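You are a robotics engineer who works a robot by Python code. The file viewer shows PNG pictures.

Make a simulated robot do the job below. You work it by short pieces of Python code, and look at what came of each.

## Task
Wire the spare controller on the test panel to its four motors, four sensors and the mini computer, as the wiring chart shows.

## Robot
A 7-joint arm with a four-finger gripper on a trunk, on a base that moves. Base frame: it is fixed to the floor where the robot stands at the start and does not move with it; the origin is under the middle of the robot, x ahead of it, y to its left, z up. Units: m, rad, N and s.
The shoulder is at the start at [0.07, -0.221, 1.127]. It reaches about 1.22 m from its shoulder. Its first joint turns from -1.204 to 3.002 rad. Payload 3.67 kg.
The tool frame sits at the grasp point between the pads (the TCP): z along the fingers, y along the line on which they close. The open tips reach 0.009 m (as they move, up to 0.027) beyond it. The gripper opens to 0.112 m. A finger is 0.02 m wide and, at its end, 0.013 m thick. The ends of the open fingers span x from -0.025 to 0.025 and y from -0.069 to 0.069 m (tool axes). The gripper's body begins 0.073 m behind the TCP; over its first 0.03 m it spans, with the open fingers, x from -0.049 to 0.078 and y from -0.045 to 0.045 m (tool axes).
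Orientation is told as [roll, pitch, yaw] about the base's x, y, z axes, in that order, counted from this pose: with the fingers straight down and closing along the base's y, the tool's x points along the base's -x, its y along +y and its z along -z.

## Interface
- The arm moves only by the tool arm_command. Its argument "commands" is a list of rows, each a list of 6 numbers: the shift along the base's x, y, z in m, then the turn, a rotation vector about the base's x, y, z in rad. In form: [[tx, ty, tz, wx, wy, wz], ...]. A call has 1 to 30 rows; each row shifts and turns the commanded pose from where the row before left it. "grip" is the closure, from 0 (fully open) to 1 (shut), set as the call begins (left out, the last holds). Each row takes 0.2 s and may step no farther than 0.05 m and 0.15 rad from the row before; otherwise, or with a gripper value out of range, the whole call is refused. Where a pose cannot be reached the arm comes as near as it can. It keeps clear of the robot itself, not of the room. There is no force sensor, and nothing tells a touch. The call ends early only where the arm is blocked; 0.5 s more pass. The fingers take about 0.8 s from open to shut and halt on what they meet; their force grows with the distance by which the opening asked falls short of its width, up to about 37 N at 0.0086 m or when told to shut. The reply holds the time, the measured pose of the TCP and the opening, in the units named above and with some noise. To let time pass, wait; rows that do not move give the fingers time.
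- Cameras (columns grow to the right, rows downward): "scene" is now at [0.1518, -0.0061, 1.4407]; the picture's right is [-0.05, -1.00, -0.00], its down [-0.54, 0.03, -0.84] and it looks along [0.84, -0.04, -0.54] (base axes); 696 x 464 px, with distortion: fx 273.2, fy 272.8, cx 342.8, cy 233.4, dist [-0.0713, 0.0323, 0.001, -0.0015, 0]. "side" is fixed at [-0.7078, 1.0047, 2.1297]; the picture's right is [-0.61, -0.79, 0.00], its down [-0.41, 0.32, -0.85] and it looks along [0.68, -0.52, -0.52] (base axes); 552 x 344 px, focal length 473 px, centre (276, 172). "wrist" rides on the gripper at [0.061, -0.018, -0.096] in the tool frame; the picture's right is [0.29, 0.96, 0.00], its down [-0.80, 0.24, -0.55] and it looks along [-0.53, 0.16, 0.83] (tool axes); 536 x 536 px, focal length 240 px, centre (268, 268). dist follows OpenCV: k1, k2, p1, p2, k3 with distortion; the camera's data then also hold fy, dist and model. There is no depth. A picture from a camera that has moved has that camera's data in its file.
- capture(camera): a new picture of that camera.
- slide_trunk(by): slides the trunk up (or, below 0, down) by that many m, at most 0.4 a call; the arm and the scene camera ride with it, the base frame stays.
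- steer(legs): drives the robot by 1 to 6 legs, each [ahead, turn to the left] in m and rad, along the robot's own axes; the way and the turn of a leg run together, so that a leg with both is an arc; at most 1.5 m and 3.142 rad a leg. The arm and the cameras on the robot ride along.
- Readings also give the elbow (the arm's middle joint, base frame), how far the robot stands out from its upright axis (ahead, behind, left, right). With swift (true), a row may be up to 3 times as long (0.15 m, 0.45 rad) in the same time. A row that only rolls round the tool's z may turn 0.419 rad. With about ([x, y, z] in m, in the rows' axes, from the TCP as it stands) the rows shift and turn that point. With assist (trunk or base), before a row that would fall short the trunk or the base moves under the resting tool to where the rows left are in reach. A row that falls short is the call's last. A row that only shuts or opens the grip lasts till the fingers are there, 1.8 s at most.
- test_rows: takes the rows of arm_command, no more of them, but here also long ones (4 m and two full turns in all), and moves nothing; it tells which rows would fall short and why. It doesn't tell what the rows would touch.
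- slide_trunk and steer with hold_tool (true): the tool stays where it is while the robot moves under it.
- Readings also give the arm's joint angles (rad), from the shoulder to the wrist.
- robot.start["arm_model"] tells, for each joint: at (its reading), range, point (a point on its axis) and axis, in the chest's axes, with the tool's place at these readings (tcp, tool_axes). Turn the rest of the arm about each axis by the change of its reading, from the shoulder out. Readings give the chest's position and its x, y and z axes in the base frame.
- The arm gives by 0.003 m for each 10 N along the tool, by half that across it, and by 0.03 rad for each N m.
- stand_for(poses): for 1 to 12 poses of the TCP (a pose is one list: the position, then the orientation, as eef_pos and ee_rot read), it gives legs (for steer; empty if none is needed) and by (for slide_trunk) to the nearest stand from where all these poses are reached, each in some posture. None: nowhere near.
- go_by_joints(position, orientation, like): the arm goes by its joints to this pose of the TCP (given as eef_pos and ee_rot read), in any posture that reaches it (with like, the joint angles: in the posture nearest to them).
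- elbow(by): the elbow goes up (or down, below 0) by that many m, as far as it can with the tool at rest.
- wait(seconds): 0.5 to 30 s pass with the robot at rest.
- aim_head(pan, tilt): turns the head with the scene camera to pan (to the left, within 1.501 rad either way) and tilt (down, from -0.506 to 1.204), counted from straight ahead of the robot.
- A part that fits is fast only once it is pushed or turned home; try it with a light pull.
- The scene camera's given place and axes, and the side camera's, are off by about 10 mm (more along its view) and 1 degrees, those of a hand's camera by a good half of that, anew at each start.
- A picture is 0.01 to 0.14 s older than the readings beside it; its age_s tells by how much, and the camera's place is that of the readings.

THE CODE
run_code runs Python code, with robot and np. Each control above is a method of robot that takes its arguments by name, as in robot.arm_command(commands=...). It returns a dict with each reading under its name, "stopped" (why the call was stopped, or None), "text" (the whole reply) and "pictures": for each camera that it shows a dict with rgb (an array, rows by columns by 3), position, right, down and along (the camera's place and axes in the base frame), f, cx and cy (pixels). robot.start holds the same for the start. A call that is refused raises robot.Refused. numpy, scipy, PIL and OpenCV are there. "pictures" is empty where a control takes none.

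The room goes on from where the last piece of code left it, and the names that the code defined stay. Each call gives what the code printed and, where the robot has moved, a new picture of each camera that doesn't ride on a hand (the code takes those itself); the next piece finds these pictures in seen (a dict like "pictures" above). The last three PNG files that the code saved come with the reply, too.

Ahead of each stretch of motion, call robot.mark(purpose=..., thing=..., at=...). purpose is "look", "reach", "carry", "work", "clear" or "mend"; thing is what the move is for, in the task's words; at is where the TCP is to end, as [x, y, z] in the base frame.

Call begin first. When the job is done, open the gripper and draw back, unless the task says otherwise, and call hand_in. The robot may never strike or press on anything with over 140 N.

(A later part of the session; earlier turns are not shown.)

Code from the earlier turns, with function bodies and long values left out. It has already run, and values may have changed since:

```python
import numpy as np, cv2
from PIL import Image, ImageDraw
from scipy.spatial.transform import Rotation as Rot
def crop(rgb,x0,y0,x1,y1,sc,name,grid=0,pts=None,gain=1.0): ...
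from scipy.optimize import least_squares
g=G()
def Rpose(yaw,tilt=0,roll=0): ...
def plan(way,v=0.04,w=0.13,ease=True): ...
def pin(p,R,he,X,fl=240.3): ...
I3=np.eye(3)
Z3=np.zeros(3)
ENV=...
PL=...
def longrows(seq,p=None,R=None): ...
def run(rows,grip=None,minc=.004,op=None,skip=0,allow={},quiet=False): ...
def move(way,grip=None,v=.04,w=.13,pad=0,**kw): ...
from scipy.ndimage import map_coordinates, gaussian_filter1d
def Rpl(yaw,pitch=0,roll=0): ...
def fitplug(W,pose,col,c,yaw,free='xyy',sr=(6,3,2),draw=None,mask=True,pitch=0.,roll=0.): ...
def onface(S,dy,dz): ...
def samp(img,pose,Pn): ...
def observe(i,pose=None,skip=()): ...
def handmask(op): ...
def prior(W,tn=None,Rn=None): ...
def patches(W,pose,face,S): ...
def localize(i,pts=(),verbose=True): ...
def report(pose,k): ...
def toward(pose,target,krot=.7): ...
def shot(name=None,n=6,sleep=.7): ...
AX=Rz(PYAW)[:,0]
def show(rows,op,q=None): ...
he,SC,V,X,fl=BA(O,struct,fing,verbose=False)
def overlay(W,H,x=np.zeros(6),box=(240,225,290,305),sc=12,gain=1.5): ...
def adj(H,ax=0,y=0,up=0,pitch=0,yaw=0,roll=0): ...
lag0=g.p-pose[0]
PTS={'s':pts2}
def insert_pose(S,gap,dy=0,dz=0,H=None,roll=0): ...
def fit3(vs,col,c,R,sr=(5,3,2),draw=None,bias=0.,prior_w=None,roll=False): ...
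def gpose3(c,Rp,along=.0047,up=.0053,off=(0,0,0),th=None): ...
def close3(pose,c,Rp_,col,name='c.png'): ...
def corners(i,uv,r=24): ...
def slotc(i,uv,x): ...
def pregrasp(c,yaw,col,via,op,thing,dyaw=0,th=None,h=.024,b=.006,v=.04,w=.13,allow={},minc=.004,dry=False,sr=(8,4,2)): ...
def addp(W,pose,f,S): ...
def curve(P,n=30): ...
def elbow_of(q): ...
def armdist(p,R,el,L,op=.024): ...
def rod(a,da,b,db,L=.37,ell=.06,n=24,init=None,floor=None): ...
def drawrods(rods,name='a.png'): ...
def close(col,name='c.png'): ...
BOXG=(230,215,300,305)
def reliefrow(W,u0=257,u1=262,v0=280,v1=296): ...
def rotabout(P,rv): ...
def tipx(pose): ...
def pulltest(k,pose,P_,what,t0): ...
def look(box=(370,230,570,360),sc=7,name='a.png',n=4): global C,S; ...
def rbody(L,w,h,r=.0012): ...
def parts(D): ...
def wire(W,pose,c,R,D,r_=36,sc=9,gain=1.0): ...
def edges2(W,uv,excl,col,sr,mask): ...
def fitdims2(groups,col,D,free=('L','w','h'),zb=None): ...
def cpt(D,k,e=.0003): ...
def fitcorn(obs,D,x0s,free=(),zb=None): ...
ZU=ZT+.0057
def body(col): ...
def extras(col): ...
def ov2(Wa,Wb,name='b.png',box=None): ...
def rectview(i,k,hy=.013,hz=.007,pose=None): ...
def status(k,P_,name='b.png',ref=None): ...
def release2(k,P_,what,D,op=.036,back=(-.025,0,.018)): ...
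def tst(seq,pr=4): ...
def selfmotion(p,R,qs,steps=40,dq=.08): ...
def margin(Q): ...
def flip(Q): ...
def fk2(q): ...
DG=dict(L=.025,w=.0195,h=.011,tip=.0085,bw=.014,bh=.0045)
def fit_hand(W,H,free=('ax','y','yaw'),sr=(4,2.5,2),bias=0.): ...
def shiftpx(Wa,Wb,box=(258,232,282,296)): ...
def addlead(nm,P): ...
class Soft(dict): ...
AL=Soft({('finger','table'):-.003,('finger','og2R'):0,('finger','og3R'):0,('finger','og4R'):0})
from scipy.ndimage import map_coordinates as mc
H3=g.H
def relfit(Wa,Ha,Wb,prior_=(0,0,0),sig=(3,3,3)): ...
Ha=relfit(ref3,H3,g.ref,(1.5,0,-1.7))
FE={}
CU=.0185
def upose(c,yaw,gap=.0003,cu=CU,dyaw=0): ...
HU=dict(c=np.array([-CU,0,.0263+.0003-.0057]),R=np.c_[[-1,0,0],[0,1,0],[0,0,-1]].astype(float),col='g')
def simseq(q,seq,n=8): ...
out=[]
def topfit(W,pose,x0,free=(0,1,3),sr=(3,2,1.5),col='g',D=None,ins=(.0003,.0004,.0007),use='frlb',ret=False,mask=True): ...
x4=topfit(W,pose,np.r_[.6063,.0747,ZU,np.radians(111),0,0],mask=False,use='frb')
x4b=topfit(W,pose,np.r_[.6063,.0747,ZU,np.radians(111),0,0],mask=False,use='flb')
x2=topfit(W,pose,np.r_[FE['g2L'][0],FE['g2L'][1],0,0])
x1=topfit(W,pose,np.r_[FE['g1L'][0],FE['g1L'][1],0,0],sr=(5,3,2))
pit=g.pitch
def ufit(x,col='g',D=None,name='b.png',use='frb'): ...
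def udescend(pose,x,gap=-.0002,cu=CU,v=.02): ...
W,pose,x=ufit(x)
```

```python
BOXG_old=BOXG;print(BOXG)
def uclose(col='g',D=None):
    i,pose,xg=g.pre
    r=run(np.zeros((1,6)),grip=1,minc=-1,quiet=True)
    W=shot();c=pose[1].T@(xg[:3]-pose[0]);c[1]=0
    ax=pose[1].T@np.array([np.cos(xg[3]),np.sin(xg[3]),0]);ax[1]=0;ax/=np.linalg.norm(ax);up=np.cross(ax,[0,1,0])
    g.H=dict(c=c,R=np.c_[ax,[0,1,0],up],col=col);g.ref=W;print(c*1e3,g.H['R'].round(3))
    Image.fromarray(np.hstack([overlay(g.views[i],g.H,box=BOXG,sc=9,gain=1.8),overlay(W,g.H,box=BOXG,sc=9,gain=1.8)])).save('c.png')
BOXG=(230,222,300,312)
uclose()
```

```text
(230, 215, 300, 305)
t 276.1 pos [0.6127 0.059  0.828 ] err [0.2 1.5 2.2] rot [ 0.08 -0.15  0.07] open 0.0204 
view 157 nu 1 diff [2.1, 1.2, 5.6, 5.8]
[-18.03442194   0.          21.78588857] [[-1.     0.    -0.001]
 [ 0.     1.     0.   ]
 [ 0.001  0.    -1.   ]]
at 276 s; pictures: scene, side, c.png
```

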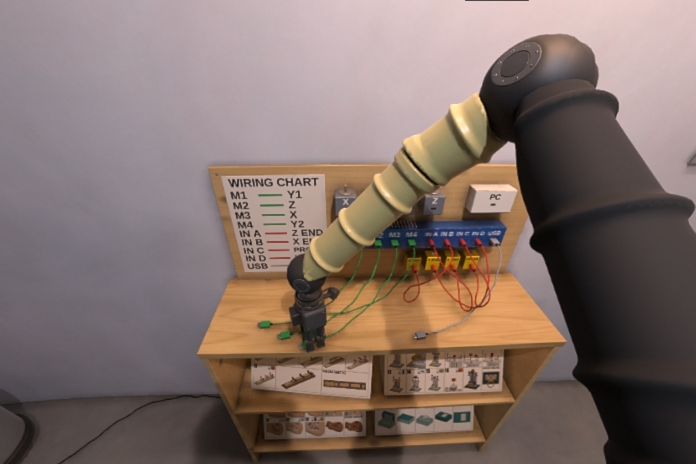

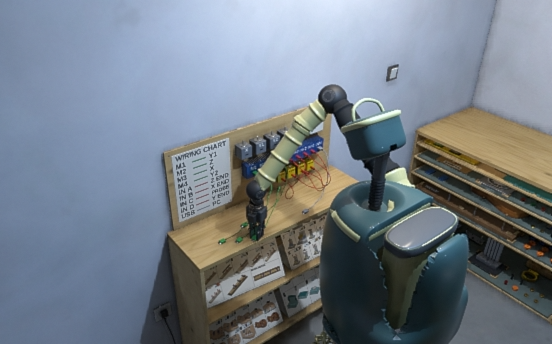

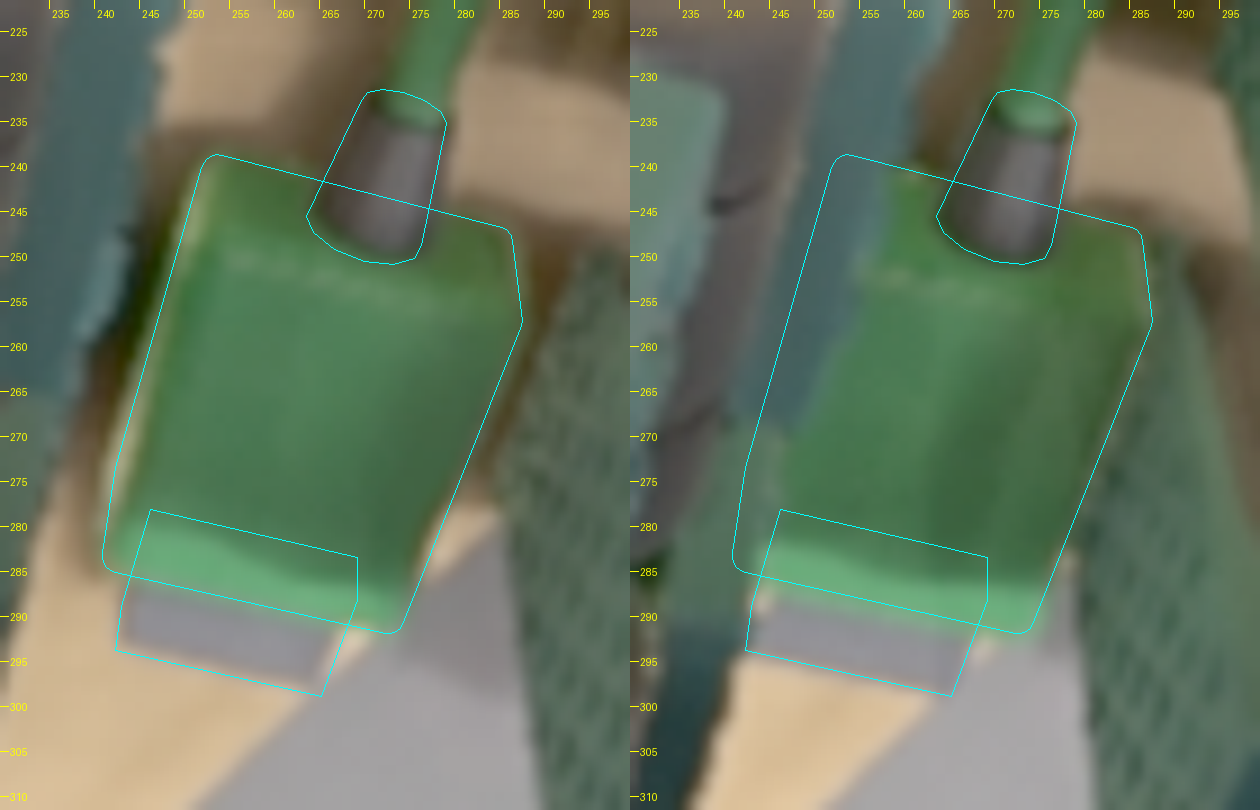

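```python
g.H['c']=np.array([-.0183,0,.0212]);g.pitch=0.
for k in [k for k in ENV if k.startswith('l3')]: del ENV[k]
pi_,Ri_=insert_pose(X['X'],.025,dz=0);print(pi_)
way=[(g.p+[.003,-.004,.04],g.R),(np.array([.635,.028,.96]),Rpose(85,0)),(np.array([.682,-.018,1.08]),Rpose(33,0)),(pi_,Ri_)]
rows=plan(way,.04,.13);q0=np.array(g.last['joint angles']);show(rows,.02,q0)
robot.mark(purpose='carry',thing="plug of M3's green lead to motor X",at=pi_.tolist())
r=run(rows,allow=AL,minc=.002)
W=shot('a.png');pose=localize(len(g.views)-1,PTS['c']+PTS['m']);report(pose,'X');ov2(g.ref,W,'b.png')
```

```text
[ 0.74478932 -0.03470123  1.11797753]
18 every row is in reach [(('finger', 'table'), 5, 1), (('finger', 'cab'), 26, 1), (('finger', 'og3L'), 26, 1)]
[[ 2.22  0.11  0.71  1.97 -1.03 -0.72 -0.65  0.  ]
 [ 2.35  0.17  0.72  1.97 -0.88 -0.81 -0.48  0.  ]
 [ 2.45  0.19  0.68  1.94 -0.74 -0.86 -0.26  0.  ]
 [ 2.54  0.18  0.63  1.89 -0.61 -0.92 -0.04  0.  ]
 [ 2.59  0.16  0.56  1.83 -0.49 -0.96  0.19  0.  ]
 [ 2.61  0.1   0.49  1.72 -0.38 -1.01  0.42  0.  ]]
clear [('finger/table', 5.1, 1), ('finger/cab', 25.6, 1), ('finger/og3L', 26.2, 1)] rows 18
t 280.3 pos [ 0.7451 -0.0343  1.1184] err [0.3 0.4 0.4] rot [-0.11 -0.09 -0.09] open 0.0204 ('q', [2.595, 0.07, 0.447, 1.658, -0.335, -1.028, 0.539], 'el', [0.3664, -0.2397, 1.5573], 'ch', [-0.0007, 0.0001, 1.1308])
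view 158 nu 1 diff [13.6, 3.0, 1.9, 2.2]
loc [] 3 patches; shift [-0.96 -0.9   0.21] [-0.02  0.01 -0.03] rms px 0.06
tip vs X mm [-25.57  -0.74   1.01] deg [-0.16 -0.11 -0.06]
at 280 s; pictures: scene, side, a.png, b.png
```

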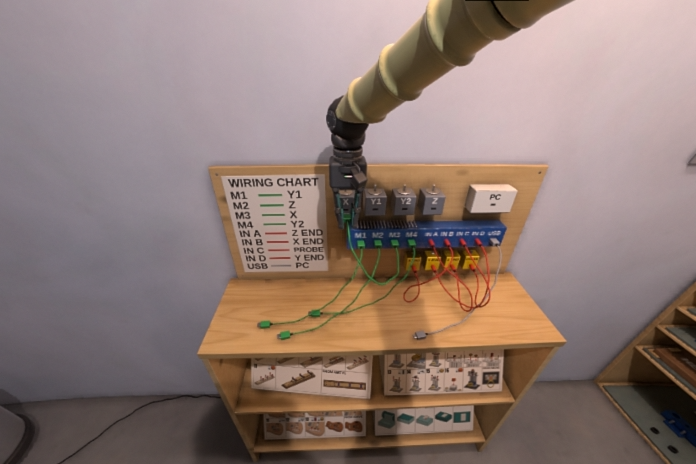

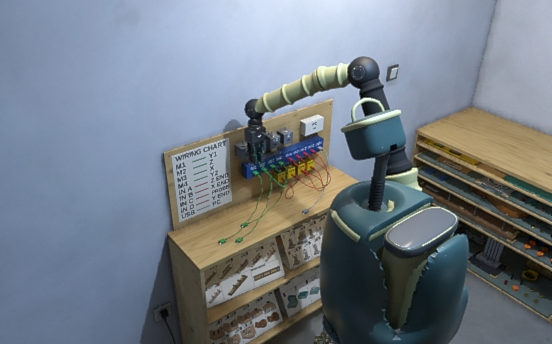

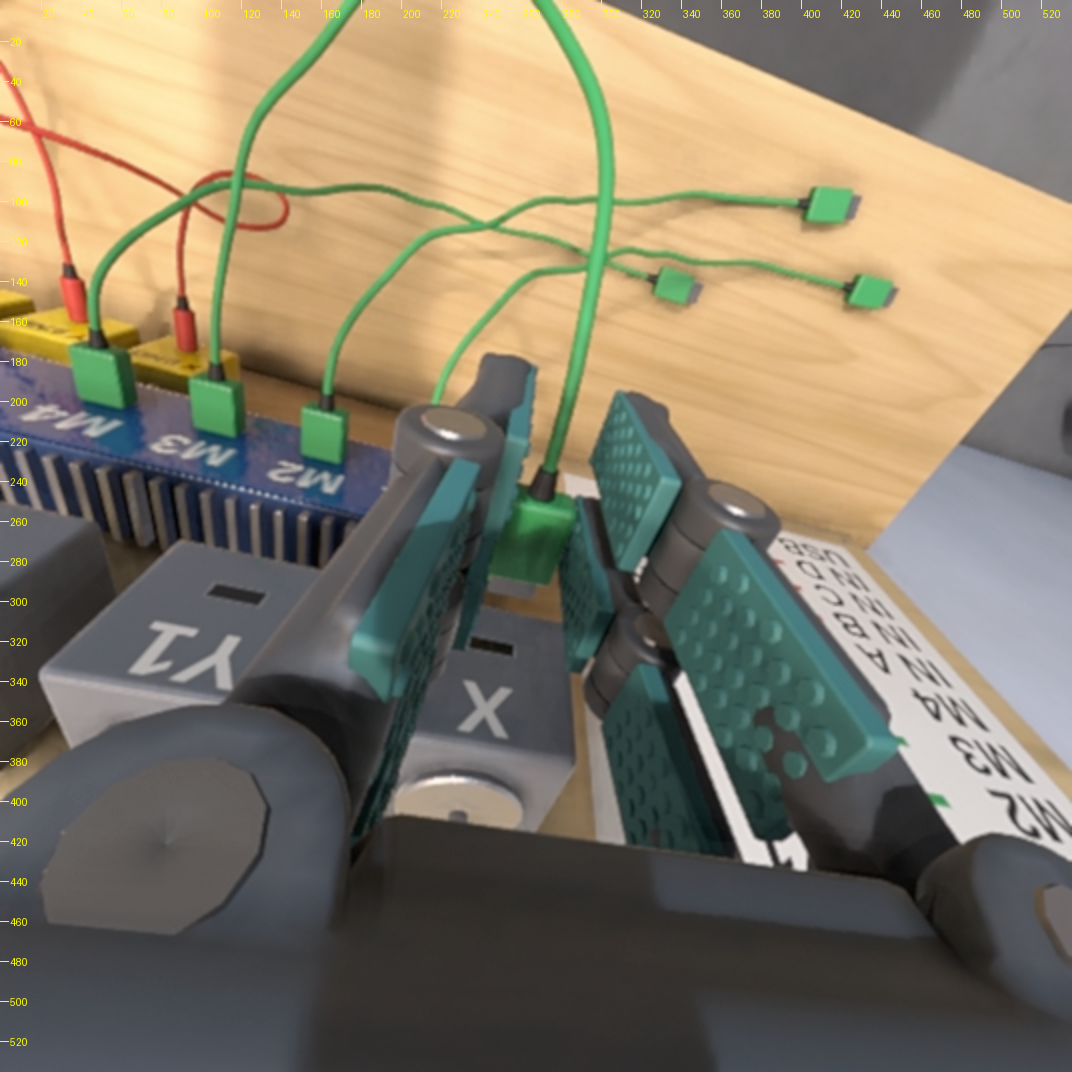

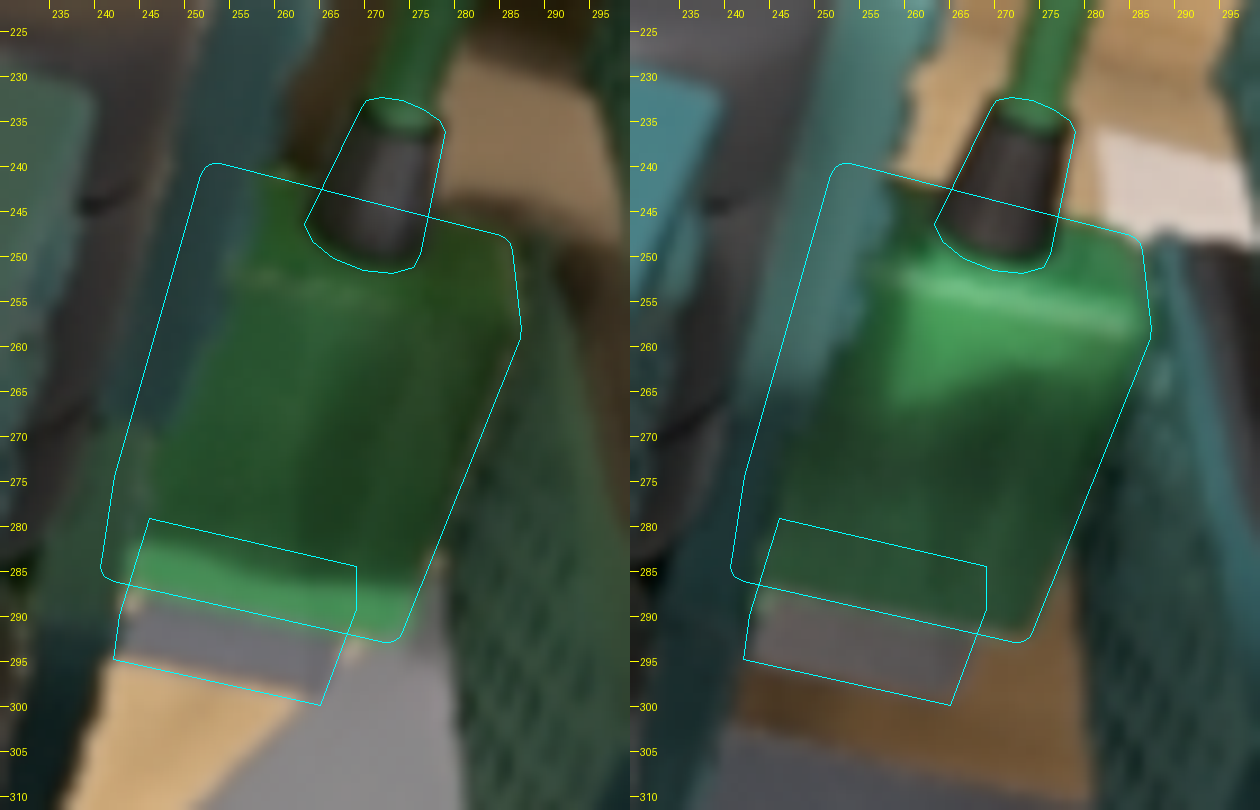

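```python
handmask0=handmask
def _hm20():
    m=np.zeros((536,536),np.uint8)
    for poly in ([(238,177),(255,175),(268,184),(264,235),(290,246),(290,275),(276,295),(268,300),(241,296),(234,324),(219,337),(199,380),(180,415),(100,420),(116,351),(197,238),(197,213),(205,203),(235,197)],
                 [(308,195),(333,204),(341,232),(353,239),(389,254),(390,285),(441,354),(480,418),(378,435),(322,425),(312,400),(301,360),(292,338),(283,335),(279,280),(290,247),(296,225)],
                 [(0,400),(30,375),(70,357),(116,351),(170,380),(180,413),(200,405),(460,440),(470,420),(500,414),(536,428),(536,536),(0,536)]):
        cv2.fillPoly(m,[np.array(poly,np.int32)],1)
    return m>0
HM20=_hm20()
def handmask(op): return HM20 if op<.0215 else handmask0(op)
I=W['rgb'].copy();I[HM20]=(I[HM20]*.5+[120,0,0]).astype(np.uint8);crop(I,0,0,536,536,2,'a.png',20)
i=len(g.views)-1
Image.fromarray(np.vstack([np.hstack([rectview(i,k) for k in ('X','Y1')])])).save('b.png')
print(observe(i,pose))
```

```text
{'Y1': array([118.16260787, 296.73283839])}
at 280 s; pictures: a.png, b.png
```

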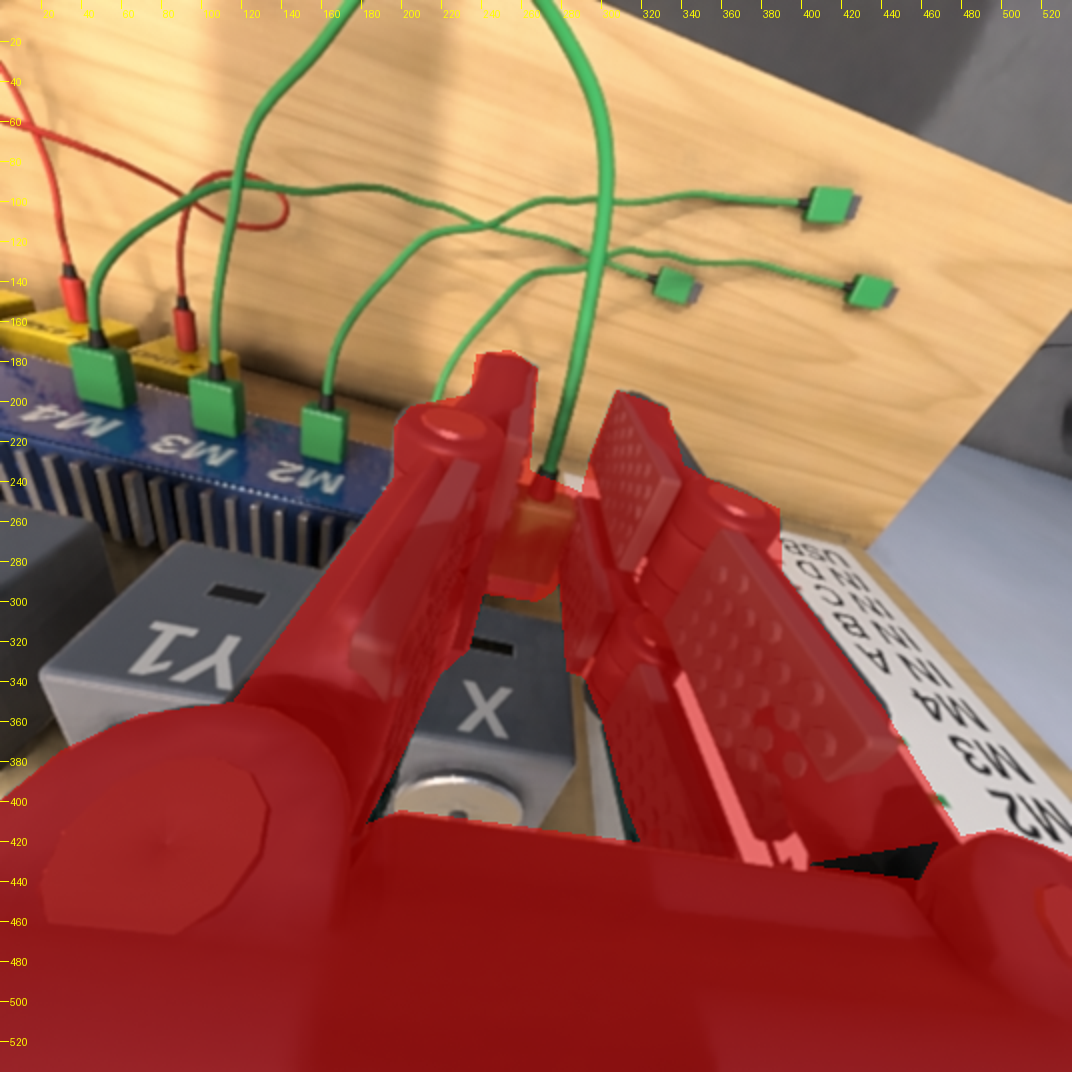

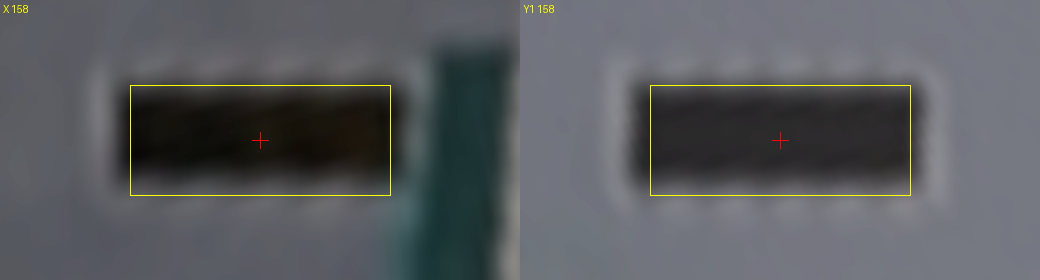

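```python
pose=localize(i,PTS['c']+PTS['m']);report(pose,'X')
def sockoff(W,pose,k,hw=.0074,hh=.0027):
    """offset (y,z) of the socket's dark opening from where the model has it, by its four edges"""
    gi=W['rgb'].astype(float).mean(2);S_=X[k];t=np.arange(-.0022,.00221,.00005);o={}
    for nm,(sy,sz) in dict(l=(1,0),r=(-1,0),t=(0,1),b=(0,-1)).items():
        if sy: dy,dz=np.meshgrid(sy*(hw+t),np.linspace(-.0012,.0012,7))
        else: dz,dy=np.meshgrid(sz*(hh+t),np.linspace(-.004,.004,15))
        a=samp(gi,pose,onface(S_,dy,dz))[0].reshape(dy.shape).mean(0);d=np.gradient(gaussian_filter1d(a,4));j=d[8:-8].argmax()+8;o[nm]=t[j]
    out=np.array([(o['l']-o['r'])/2,(o['t']-o['b'])/2]);print(k,'offset y,z mm',(out*1e3).round(2),'size',round((2*hw+o['l']+o['r'])*1e3,2),round((2*hh+o['t']+o['b'])*1e3,2));return out
for k in ('X','Y1'): sockoff(W,pose,k)
for k in ('Y1','Y2','Z'): sockoff(g.views[154],g.views[154]['pose'],k)
PM=patches(W,pose,'m',X['Y2']);print(len(PM),[p[0].round(4) for p in PM])
Hf=fit_hand(W,g.H) if False else None
```

```text
loc ['Y1'] 5 patches; shift [-1.01 -1.15 -0.  ] [ 0.01 -0.03 -0.  ] rms px 0.11
tip vs X mm [-25.61  -0.97   0.82] deg [-0.12 -0.15 -0.04]
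X offset y,z mm [-0.23  0.15] size 14.05 4.5
Y1 offset y,z mm [0.03 0.03] size 14.45 4.95
Y1 offset y,z mm [0.03 0.05] size 14.15 5.0
Y2 offset y,z mm [0.03 0.03] size 14.35 5.05
Z offset y,z mm [-0.03  0.  ] size 14.15 5.0
2 [array([ 0.8092, -0.0349,  1.1223]), array([ 0.8089, -0.1218,  1.1223])]
at 280 s; pictures: none, as the robot has not moved
```

```python
PTS['m']+=PM
def marks(W,H,pr=True):
    D=PL[H['col']];L,h=D['L'],D['h'];I=W['rgb'].astype(float);s=I.sum(2)+20
    ch=(I[...,1]-.5*(I[...,0]+I[...,2]))/s;lum=I.mean(2);sg=1 if H['R'][2,0]>.5 else -1
    def prof(img,x0,z,ys,r=.003):
        t=np.arange(-r,r,.00005);xx,yy=np.meshgrid(x0+t,ys);uv=pin(Z3,I3,he,np.c_[xx.ravel(),yy.ravel(),np.full(xx.size,z)]@H['R'].T+H['c'])
        return t,mc(img,[uv[:,1],uv[:,0]],order=3).reshape(xx.shape).mean(0)
    def edge(t,a,sgn):
        d=sgn*np.gradient(gaussian_filter1d(a,6));j=d[10:-10].argmax()+10;return t[j]*1e3
    ys=-sg*np.linspace(-.002,.005,12);o={}
    o['front']=edge(*prof(I[...,1]-I[...,0],L/2,h/2,ys),-1)
    t,a=prof(I[...,0]+I[...,2],-L/2,h/2,-sg*np.linspace(.0,.007,12));a=gaussian_filter1d(a,5)-gaussian_filter1d(a,25);o['hl']=t[a[10:-10].argmax()+10]*1e3
    o['relief']=edge(*prof(I[...,1]-I[...,0],-L/2-.008,.0017,np.linspace(-.0006,.0006,5)),-1)
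    t,a=prof(I[...,2]-I[...,0],L/2+.0085,.00225,ys);o['tip']=edge(t,a,-1)
    if pr: print({k:round(float(v),2) for k,v in o.items()},'len',round(o['front']-o['hl'],2),'long',round(o['front']-o['relief'],2))
    return o
marks(g.views[134],H3);marks(g.views[135],H3);marks(g.views[137],H3)
H4=adj(Ha,ax=-.2,up=.2,y=.1,yaw=.4);marks(g.views[145],H4);marks(g.views[146],H4)
marks(g.views[157],g.H);marks(W,g.H)
```

```text
{'front': 0.05, 'hl': 1.8, 'relief': 0.25, 'tip': 0.1} len -1.75 long -0.2
{'front': 0.3, 'hl': 1.1, 'relief': 0.15, 'tip': -0.5} len -0.8 long 0.15
{'front': 0.5, 'hl': 1.15, 'relief': 0.1, 'tip': 0.4} len -0.65 long 0.4
{'front': 0.3, 'hl': 1.85, 'relief': 0.3, 'tip': -0.15} len -1.55 long 0.0
{'front': 0.45, 'hl': 1.15, 'relief': 0.2, 'tip': -0.95} len -0.7 long 0.25
{'front': -0.35, 'hl': 0.85, 'relief': -0.2, 'tip': -0.45} len -1.2 long -0.15
{'front': -0.45, 'hl': 0.3, 'relief': -0.35, 'tip': -0.1} len -0.75 long -0.1
at 280 s; pictures: none, as the robot has not moved
```

```python
g.H=adj(g.H,ax=-.55)
PT=PTS['c']+PTS['m']
robot.mark(purpose='carry',thing="plug of M3's green lead to motor X",at=insert_pose(X['X'],.003)[0].tolist())
def lineup1(k,pose,P_,dz,dy=0,gap=.003):
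    global lag0
    r=move([toward(pose,insert_pose(X[k],gap,dz=dz,dy=dy))],v=.012,minc=.002,quiet=True,allow=AL)
    W=shot();pose=localize(len(g.views)-1,P_);t=report(pose,k);lag0=g.p-pose[0];return W,pose
W,pose=lineup1('X',pose,PT,-.0001)
ov2(g.views[158],W,'b.png');crop(W['rgb'],0,0,536,536,2,'a.png',20,gain=1.2)
```

```text
t 281.2 pos [ 0.768  -0.034   1.1175] err [ 0.  -0.1  0.4] rot [-0.2  -0.08 -0.11] open 0.0204 
view 159 nu 1 diff [10.1, 2.9, 3.7, 5.6]
loc ['Y1'] 6 patches; shift [-0.93 -0.76 -0.45] [ 0.02 -0.03  0.03] rms px 0.13
tip vs X mm [-2.94  0.25 -0.86] deg [-0.09 -0.12 -0.03]
at 281 s; pictures: scene, side, b.png, a.png
```

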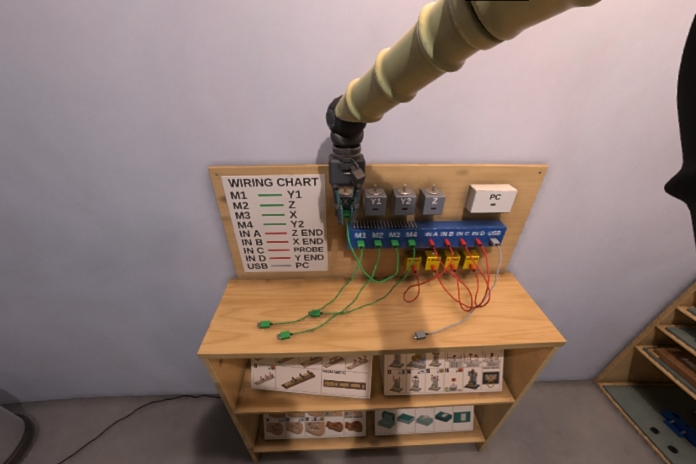

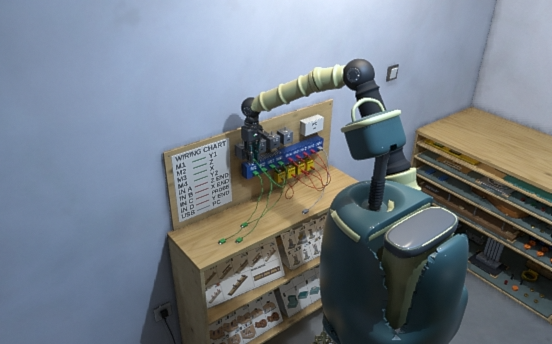

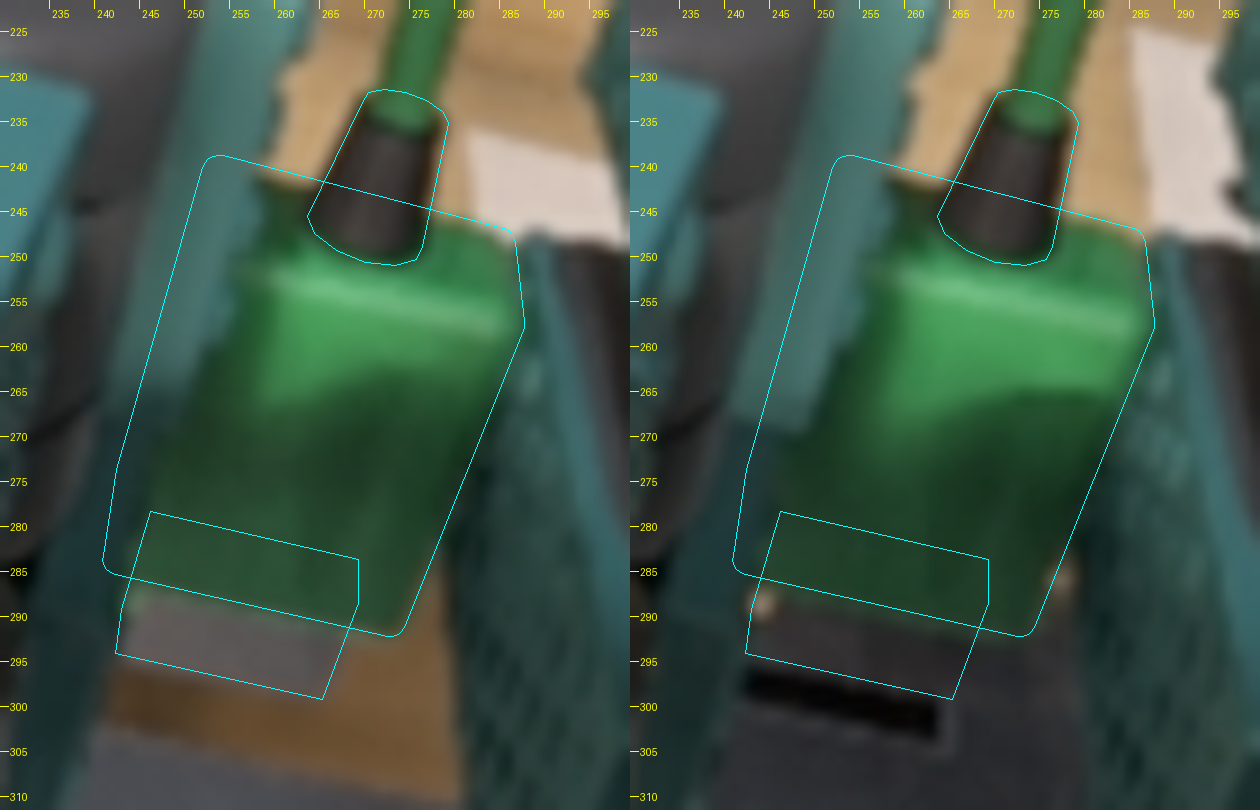

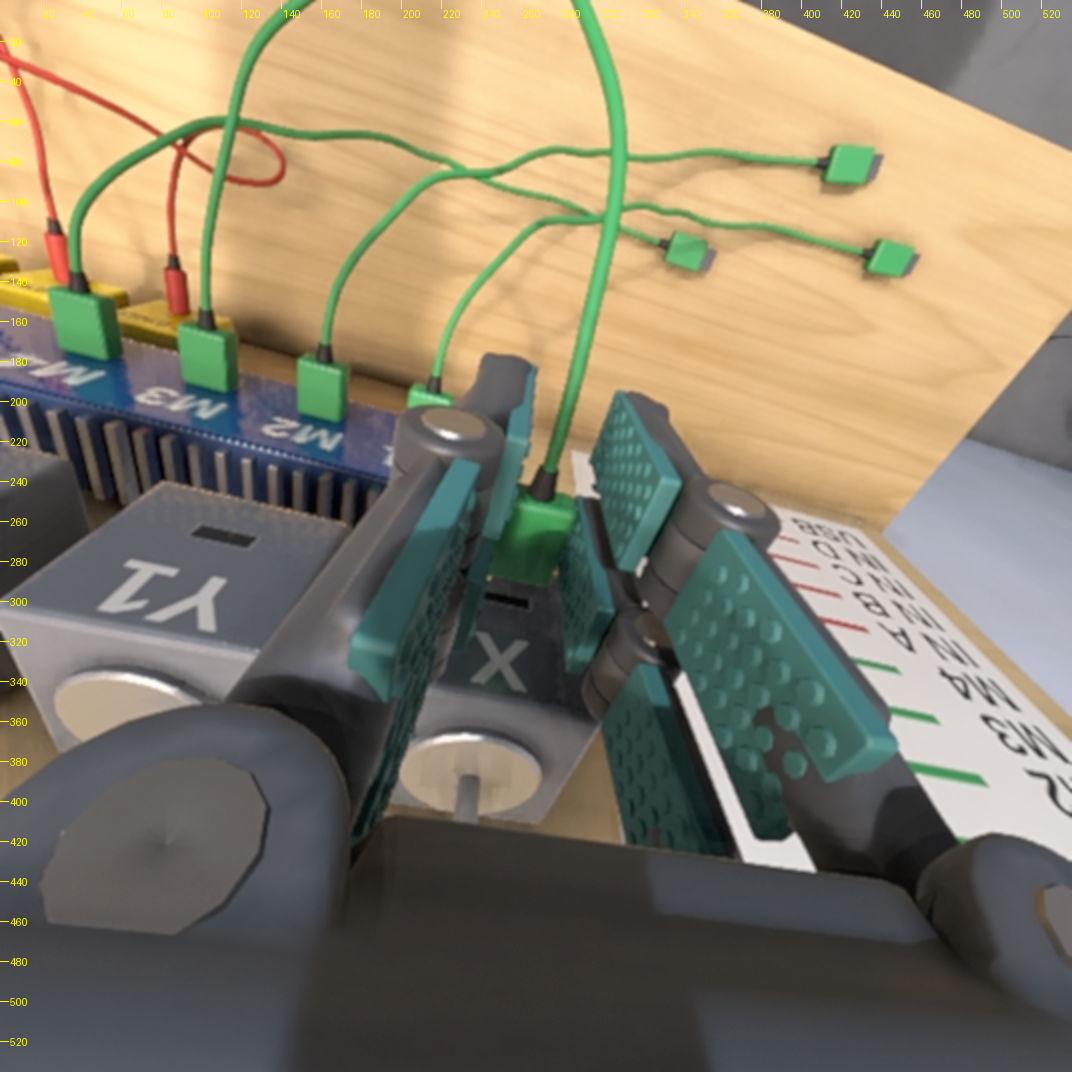

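```python
addp(W,pose,'m',X['Y2']);PT=PTS['c']+PTS['m']
robot.mark(purpose='work',thing="push the plug into motor X's socket",at=insert_pose(X['X'],-.008)[0].tolist())
r=move([toward(pose,insert_pose(X['X'],-.0035,dz=-.0001),0)],v=.004,minc=-.001,quiet=True)
pose,t=status('X',PT)
```

```text
m 5
t 282.0 pos [ 0.7737 -0.0339  1.1183] err [-0.7  0.2  0.4] rot [-0.26  0.09  0.  ] open 0.0204 
view 160 nu 1 diff [1.3, 8.2, 6.2, 6.2]
loc ['Y1'] 7 patches; shift [-0.93 -0.66  0.05] [ 0.02 -0.02 -0.01] rms px 0.1
tip vs X mm [ 1.25  0.24 -0.08] deg [-0.14  0.11  0.03]
give [ 2.2 -0.2 -0.2]
at 282 s; pictures: scene, side, b.png
```

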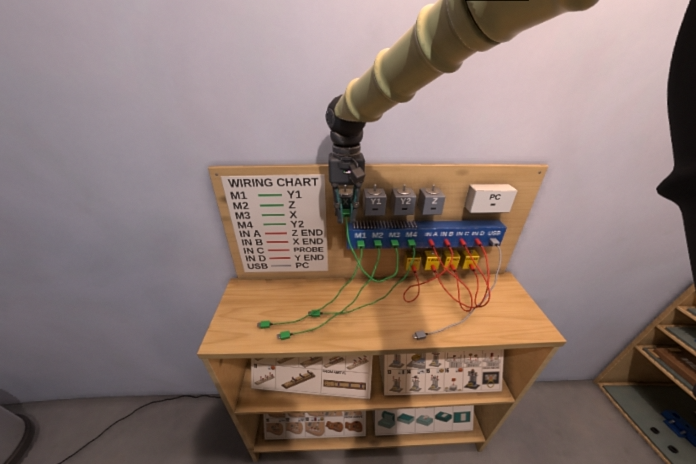

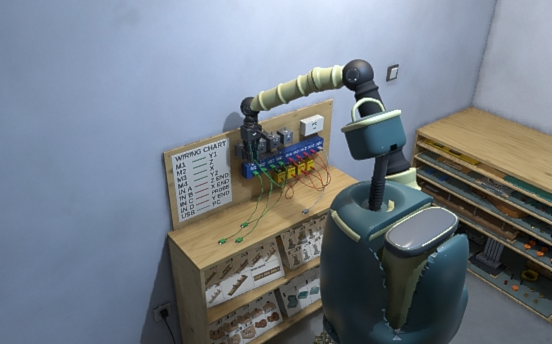

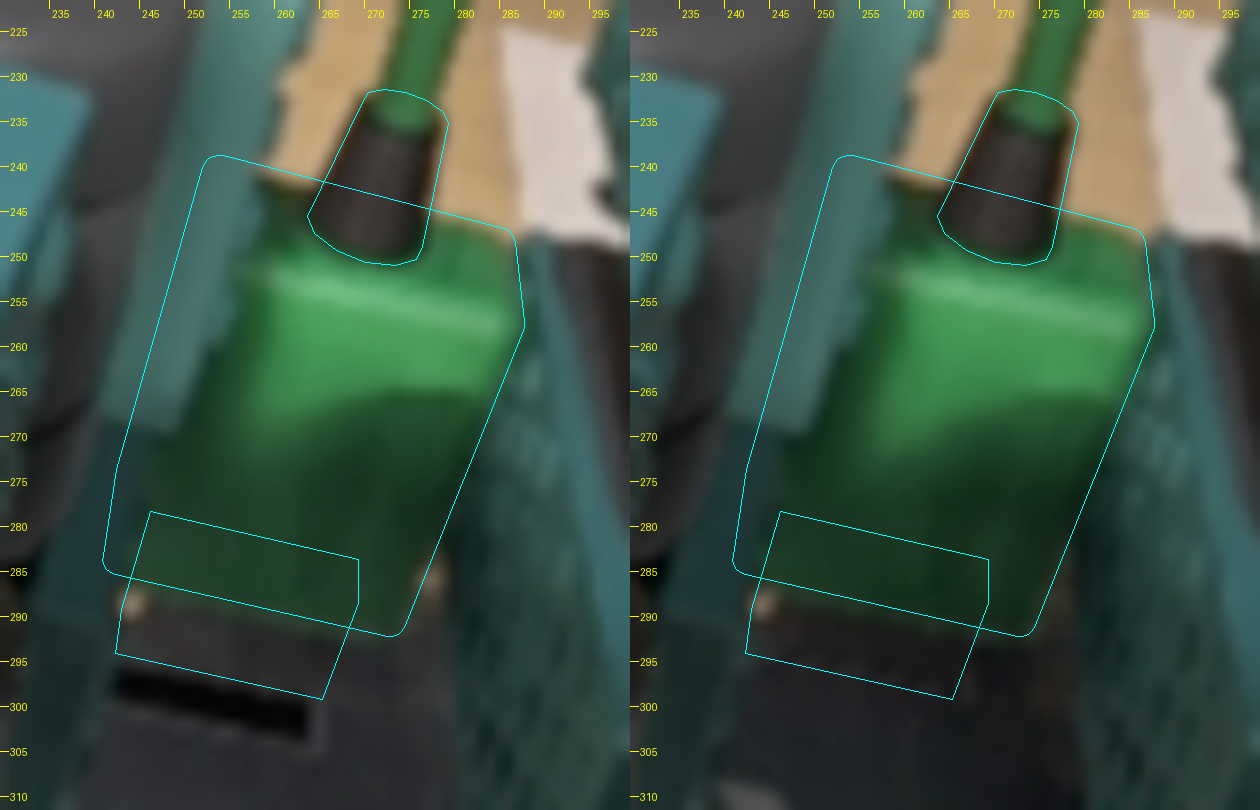

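```python
r=move([(g.p+AX*.005,g.R)],v=.004,minc=-.01,quiet=True)
pose,t=status('X',PT)
```

```text
t 282.6 pos [ 0.7745 -0.034   1.1195] err [-4.9  0.2  1.6] rot [-0.49  0.55 -0.05] open 0.0204 
view 161 nu 1 diff [1.0, 2.5, 5.9, 1.1]
loc ['Y1'] 7 patches; shift [-0.8  -0.93 -0.18] [ 0.09 -0.05  0.01] rms px 0.1
tip vs X mm [3.66 0.22 0.09] deg [-0.27  0.54 -0.03]
give [ 4.6 -0.3 -0.6]
at 283 s; pictures: scene, side, b.png
```

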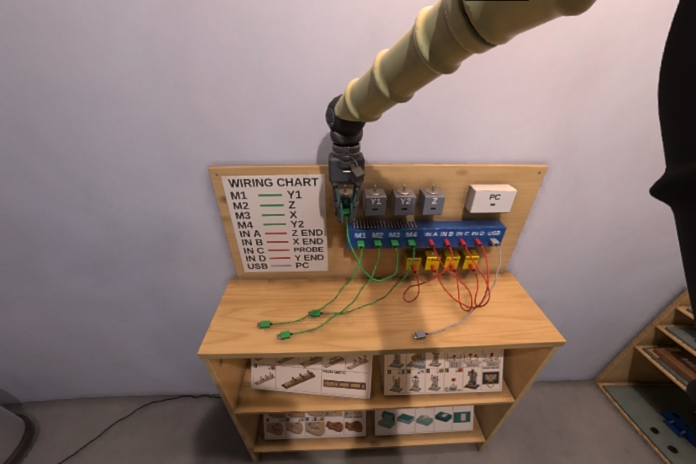

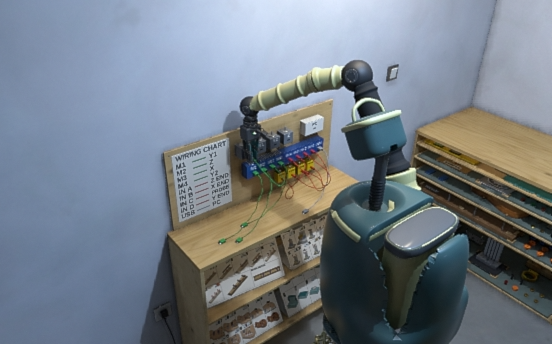

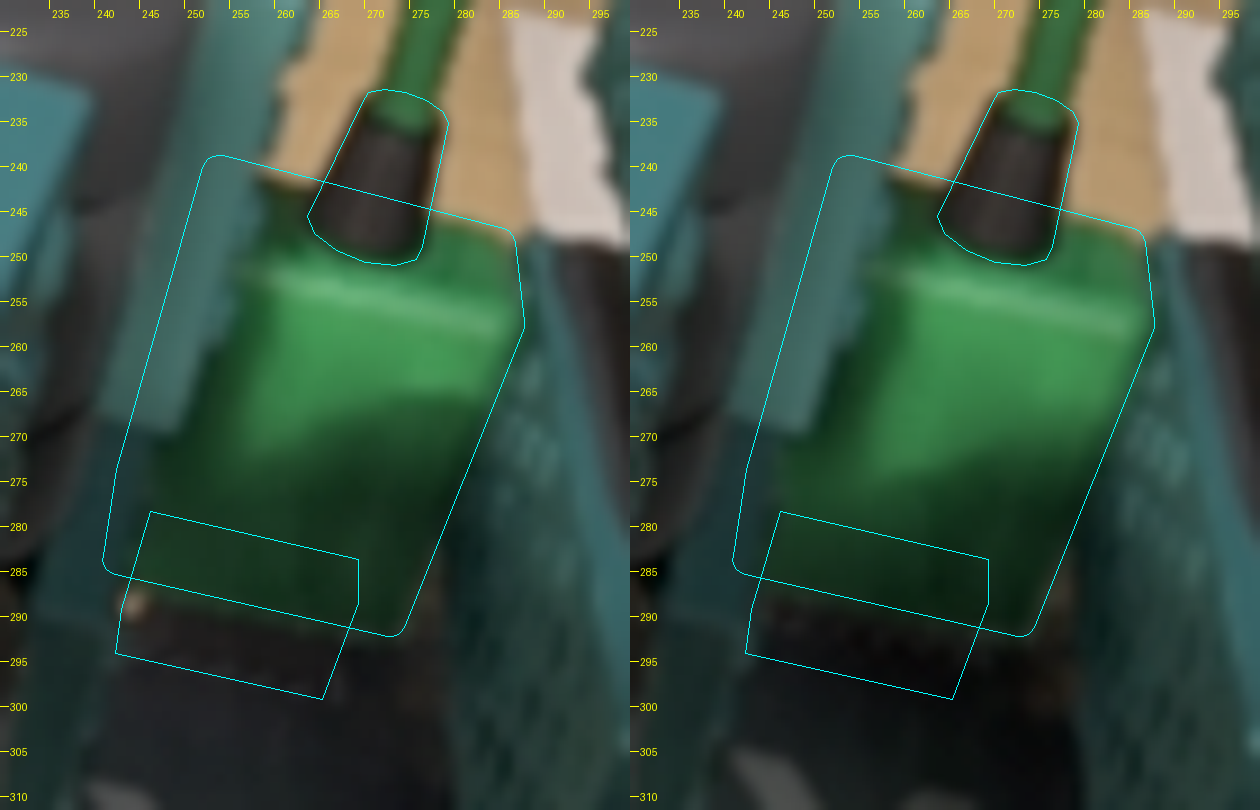

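```python
r=move([(g.p+AX*.0066,g.R)],v=.004,minc=-.01,quiet=True)
pose,t=status('X',PT)
```

```text
t 283.5 pos [ 0.7794 -0.0346  1.1192] err [-6.6 -0.4  1.3] rot [-0.49  0.66 -0.05] open 0.02 
view 162 nu 1 diff [5.1, 9.9, 4.5, 5.2]
loc [] 6 patches; shift [-0.53 -0.27 -0.3 ] [ 0.09 -0.02  0.  ] rms px 0.09
tip vs X mm [ 7.9   0.24 -0.04] deg [-0.28  0.67 -0.07]
give [ 6.9 -0.4 -0.6]
at 284 s; pictures: scene, side, b.png
```

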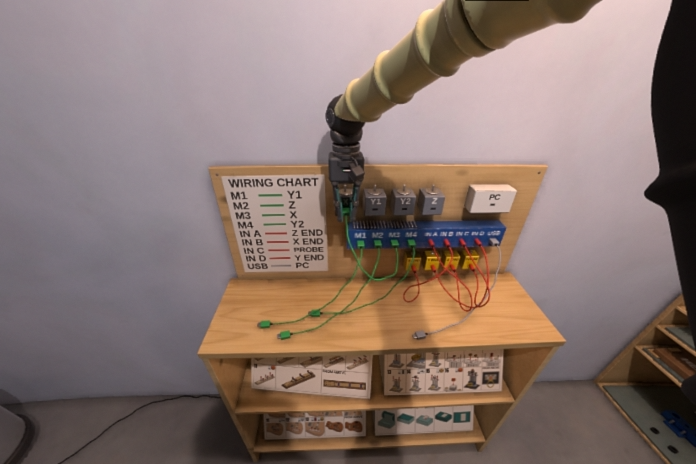

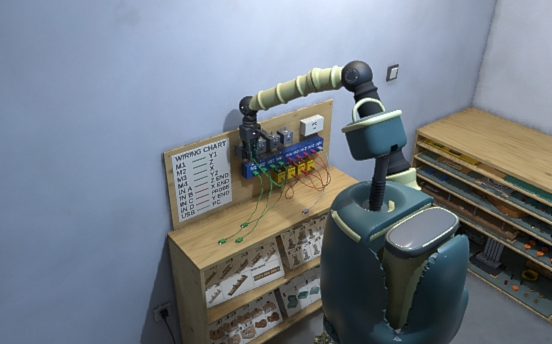

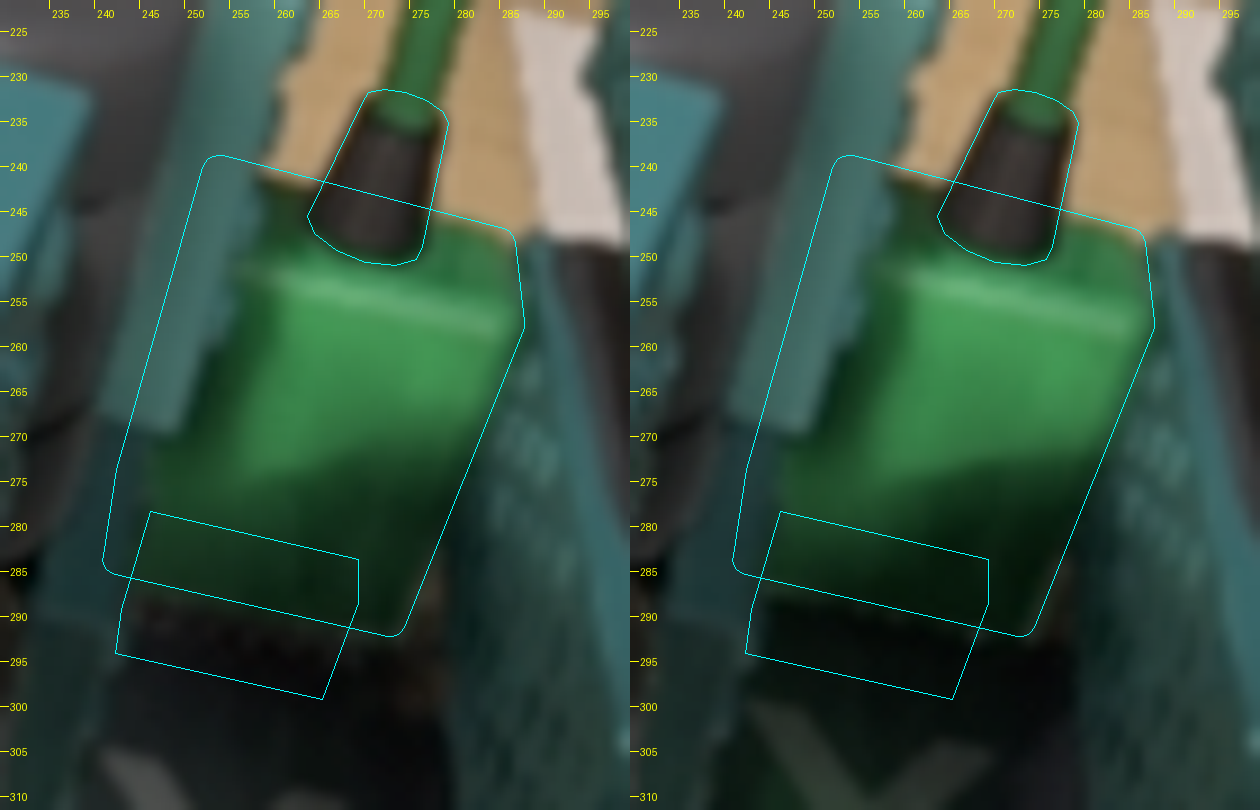

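```python
r=move([(g.p+AX*.0017,g.R)],v=.004,minc=-.012,quiet=True)
pose,t2=status('X',PT)
if t2[0]-t[0]<.0005:
    pose,ok=pulltest('X',pose,PT,"motor X's socket",t2[0])
```

```text
t 283.8 pos [ 0.7794 -0.0346  1.1192] err [-8.3 -0.4  1.3] rot [-0.49  0.78  0.01] open 0.02 
view 163 nu 1 diff [0.9, 2.8, 6.1, 2.1]
loc [] 6 patches; shift [-0.47 -0.84 -0.33] [ 0.07 -0.05  0.01] rms px 0.1
tip vs X mm [ 8.11  0.1  -0.23] deg [-0.27  0.83 -0.06]
give [ 8.3 -0.2 -0.5]
t 284.8 pos [ 0.7781 -0.0358  1.1172] err [ 1.2 -1.7 -0.7] rot [-0.14 -0.26 -0.11] open 0.02 
view 164 nu 1 diff [6.2, 0.8, 6.2, 5.1]
loc ['Y1'] 7 patches; shift [-0.34  0.26  0.29] [-0.01 -0.08  0.03] rms px 0.13
tip vs X mm [ 7.99  0.2  -0.07] deg [-0.11 -0.21 -0.01]
give [-2.  -0.2  0. ]
held
at 285 s; pictures: scene, side, b.png
```

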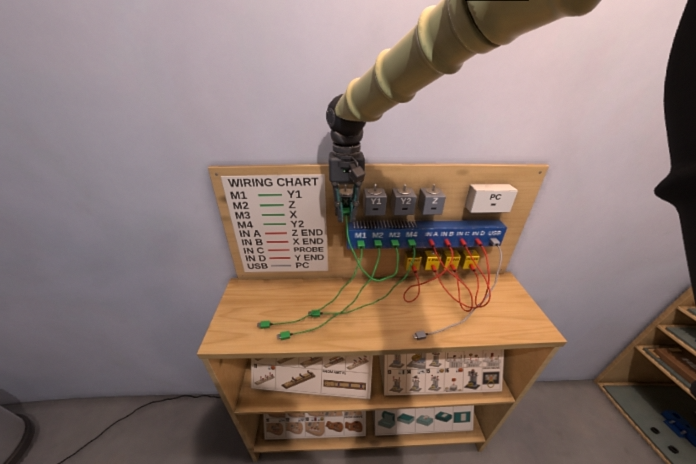

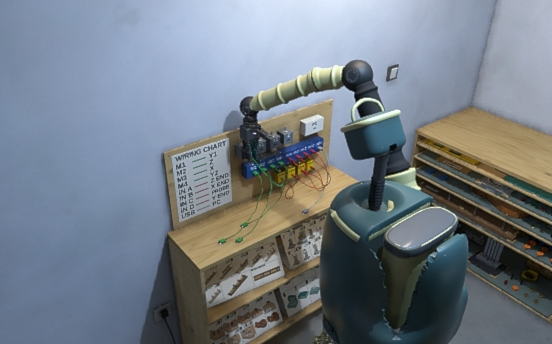

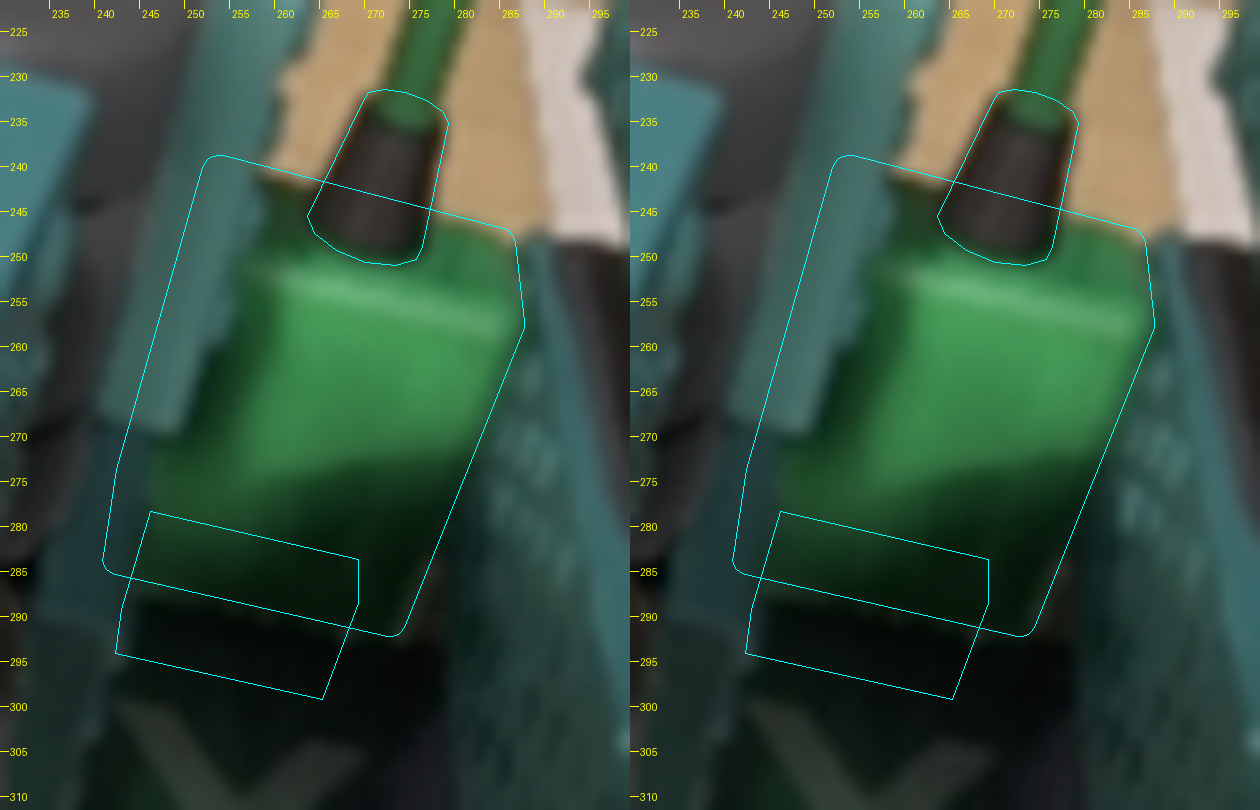

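```python
HUr=dict(g.H);UREF=g.views[158];print(HUr['c'])
pose=release2('X',PT,"motor X's socket",DG,op=.032,back=(-.028,0,.026))
look((240,170,500,360),5,name='b.png')
```

```text
[-0.01775     0.          0.02119924]
t 286.6 pos [ 0.749  -0.0335  1.1433] err [ 0.1  0.6 -0.6] rot [-0.14  0.15 -0.23] open 0.032 
view 165 nu 1 diff [6.9, 11.0, 11.5, 9.1]
loc [] 3 patches; shift [-0.03 -0.41 -0.25] [-0.02 -0.01  0.01] rms px 0.05
at 287 s; pictures: scene, side, a.png, c.png, b.png
```

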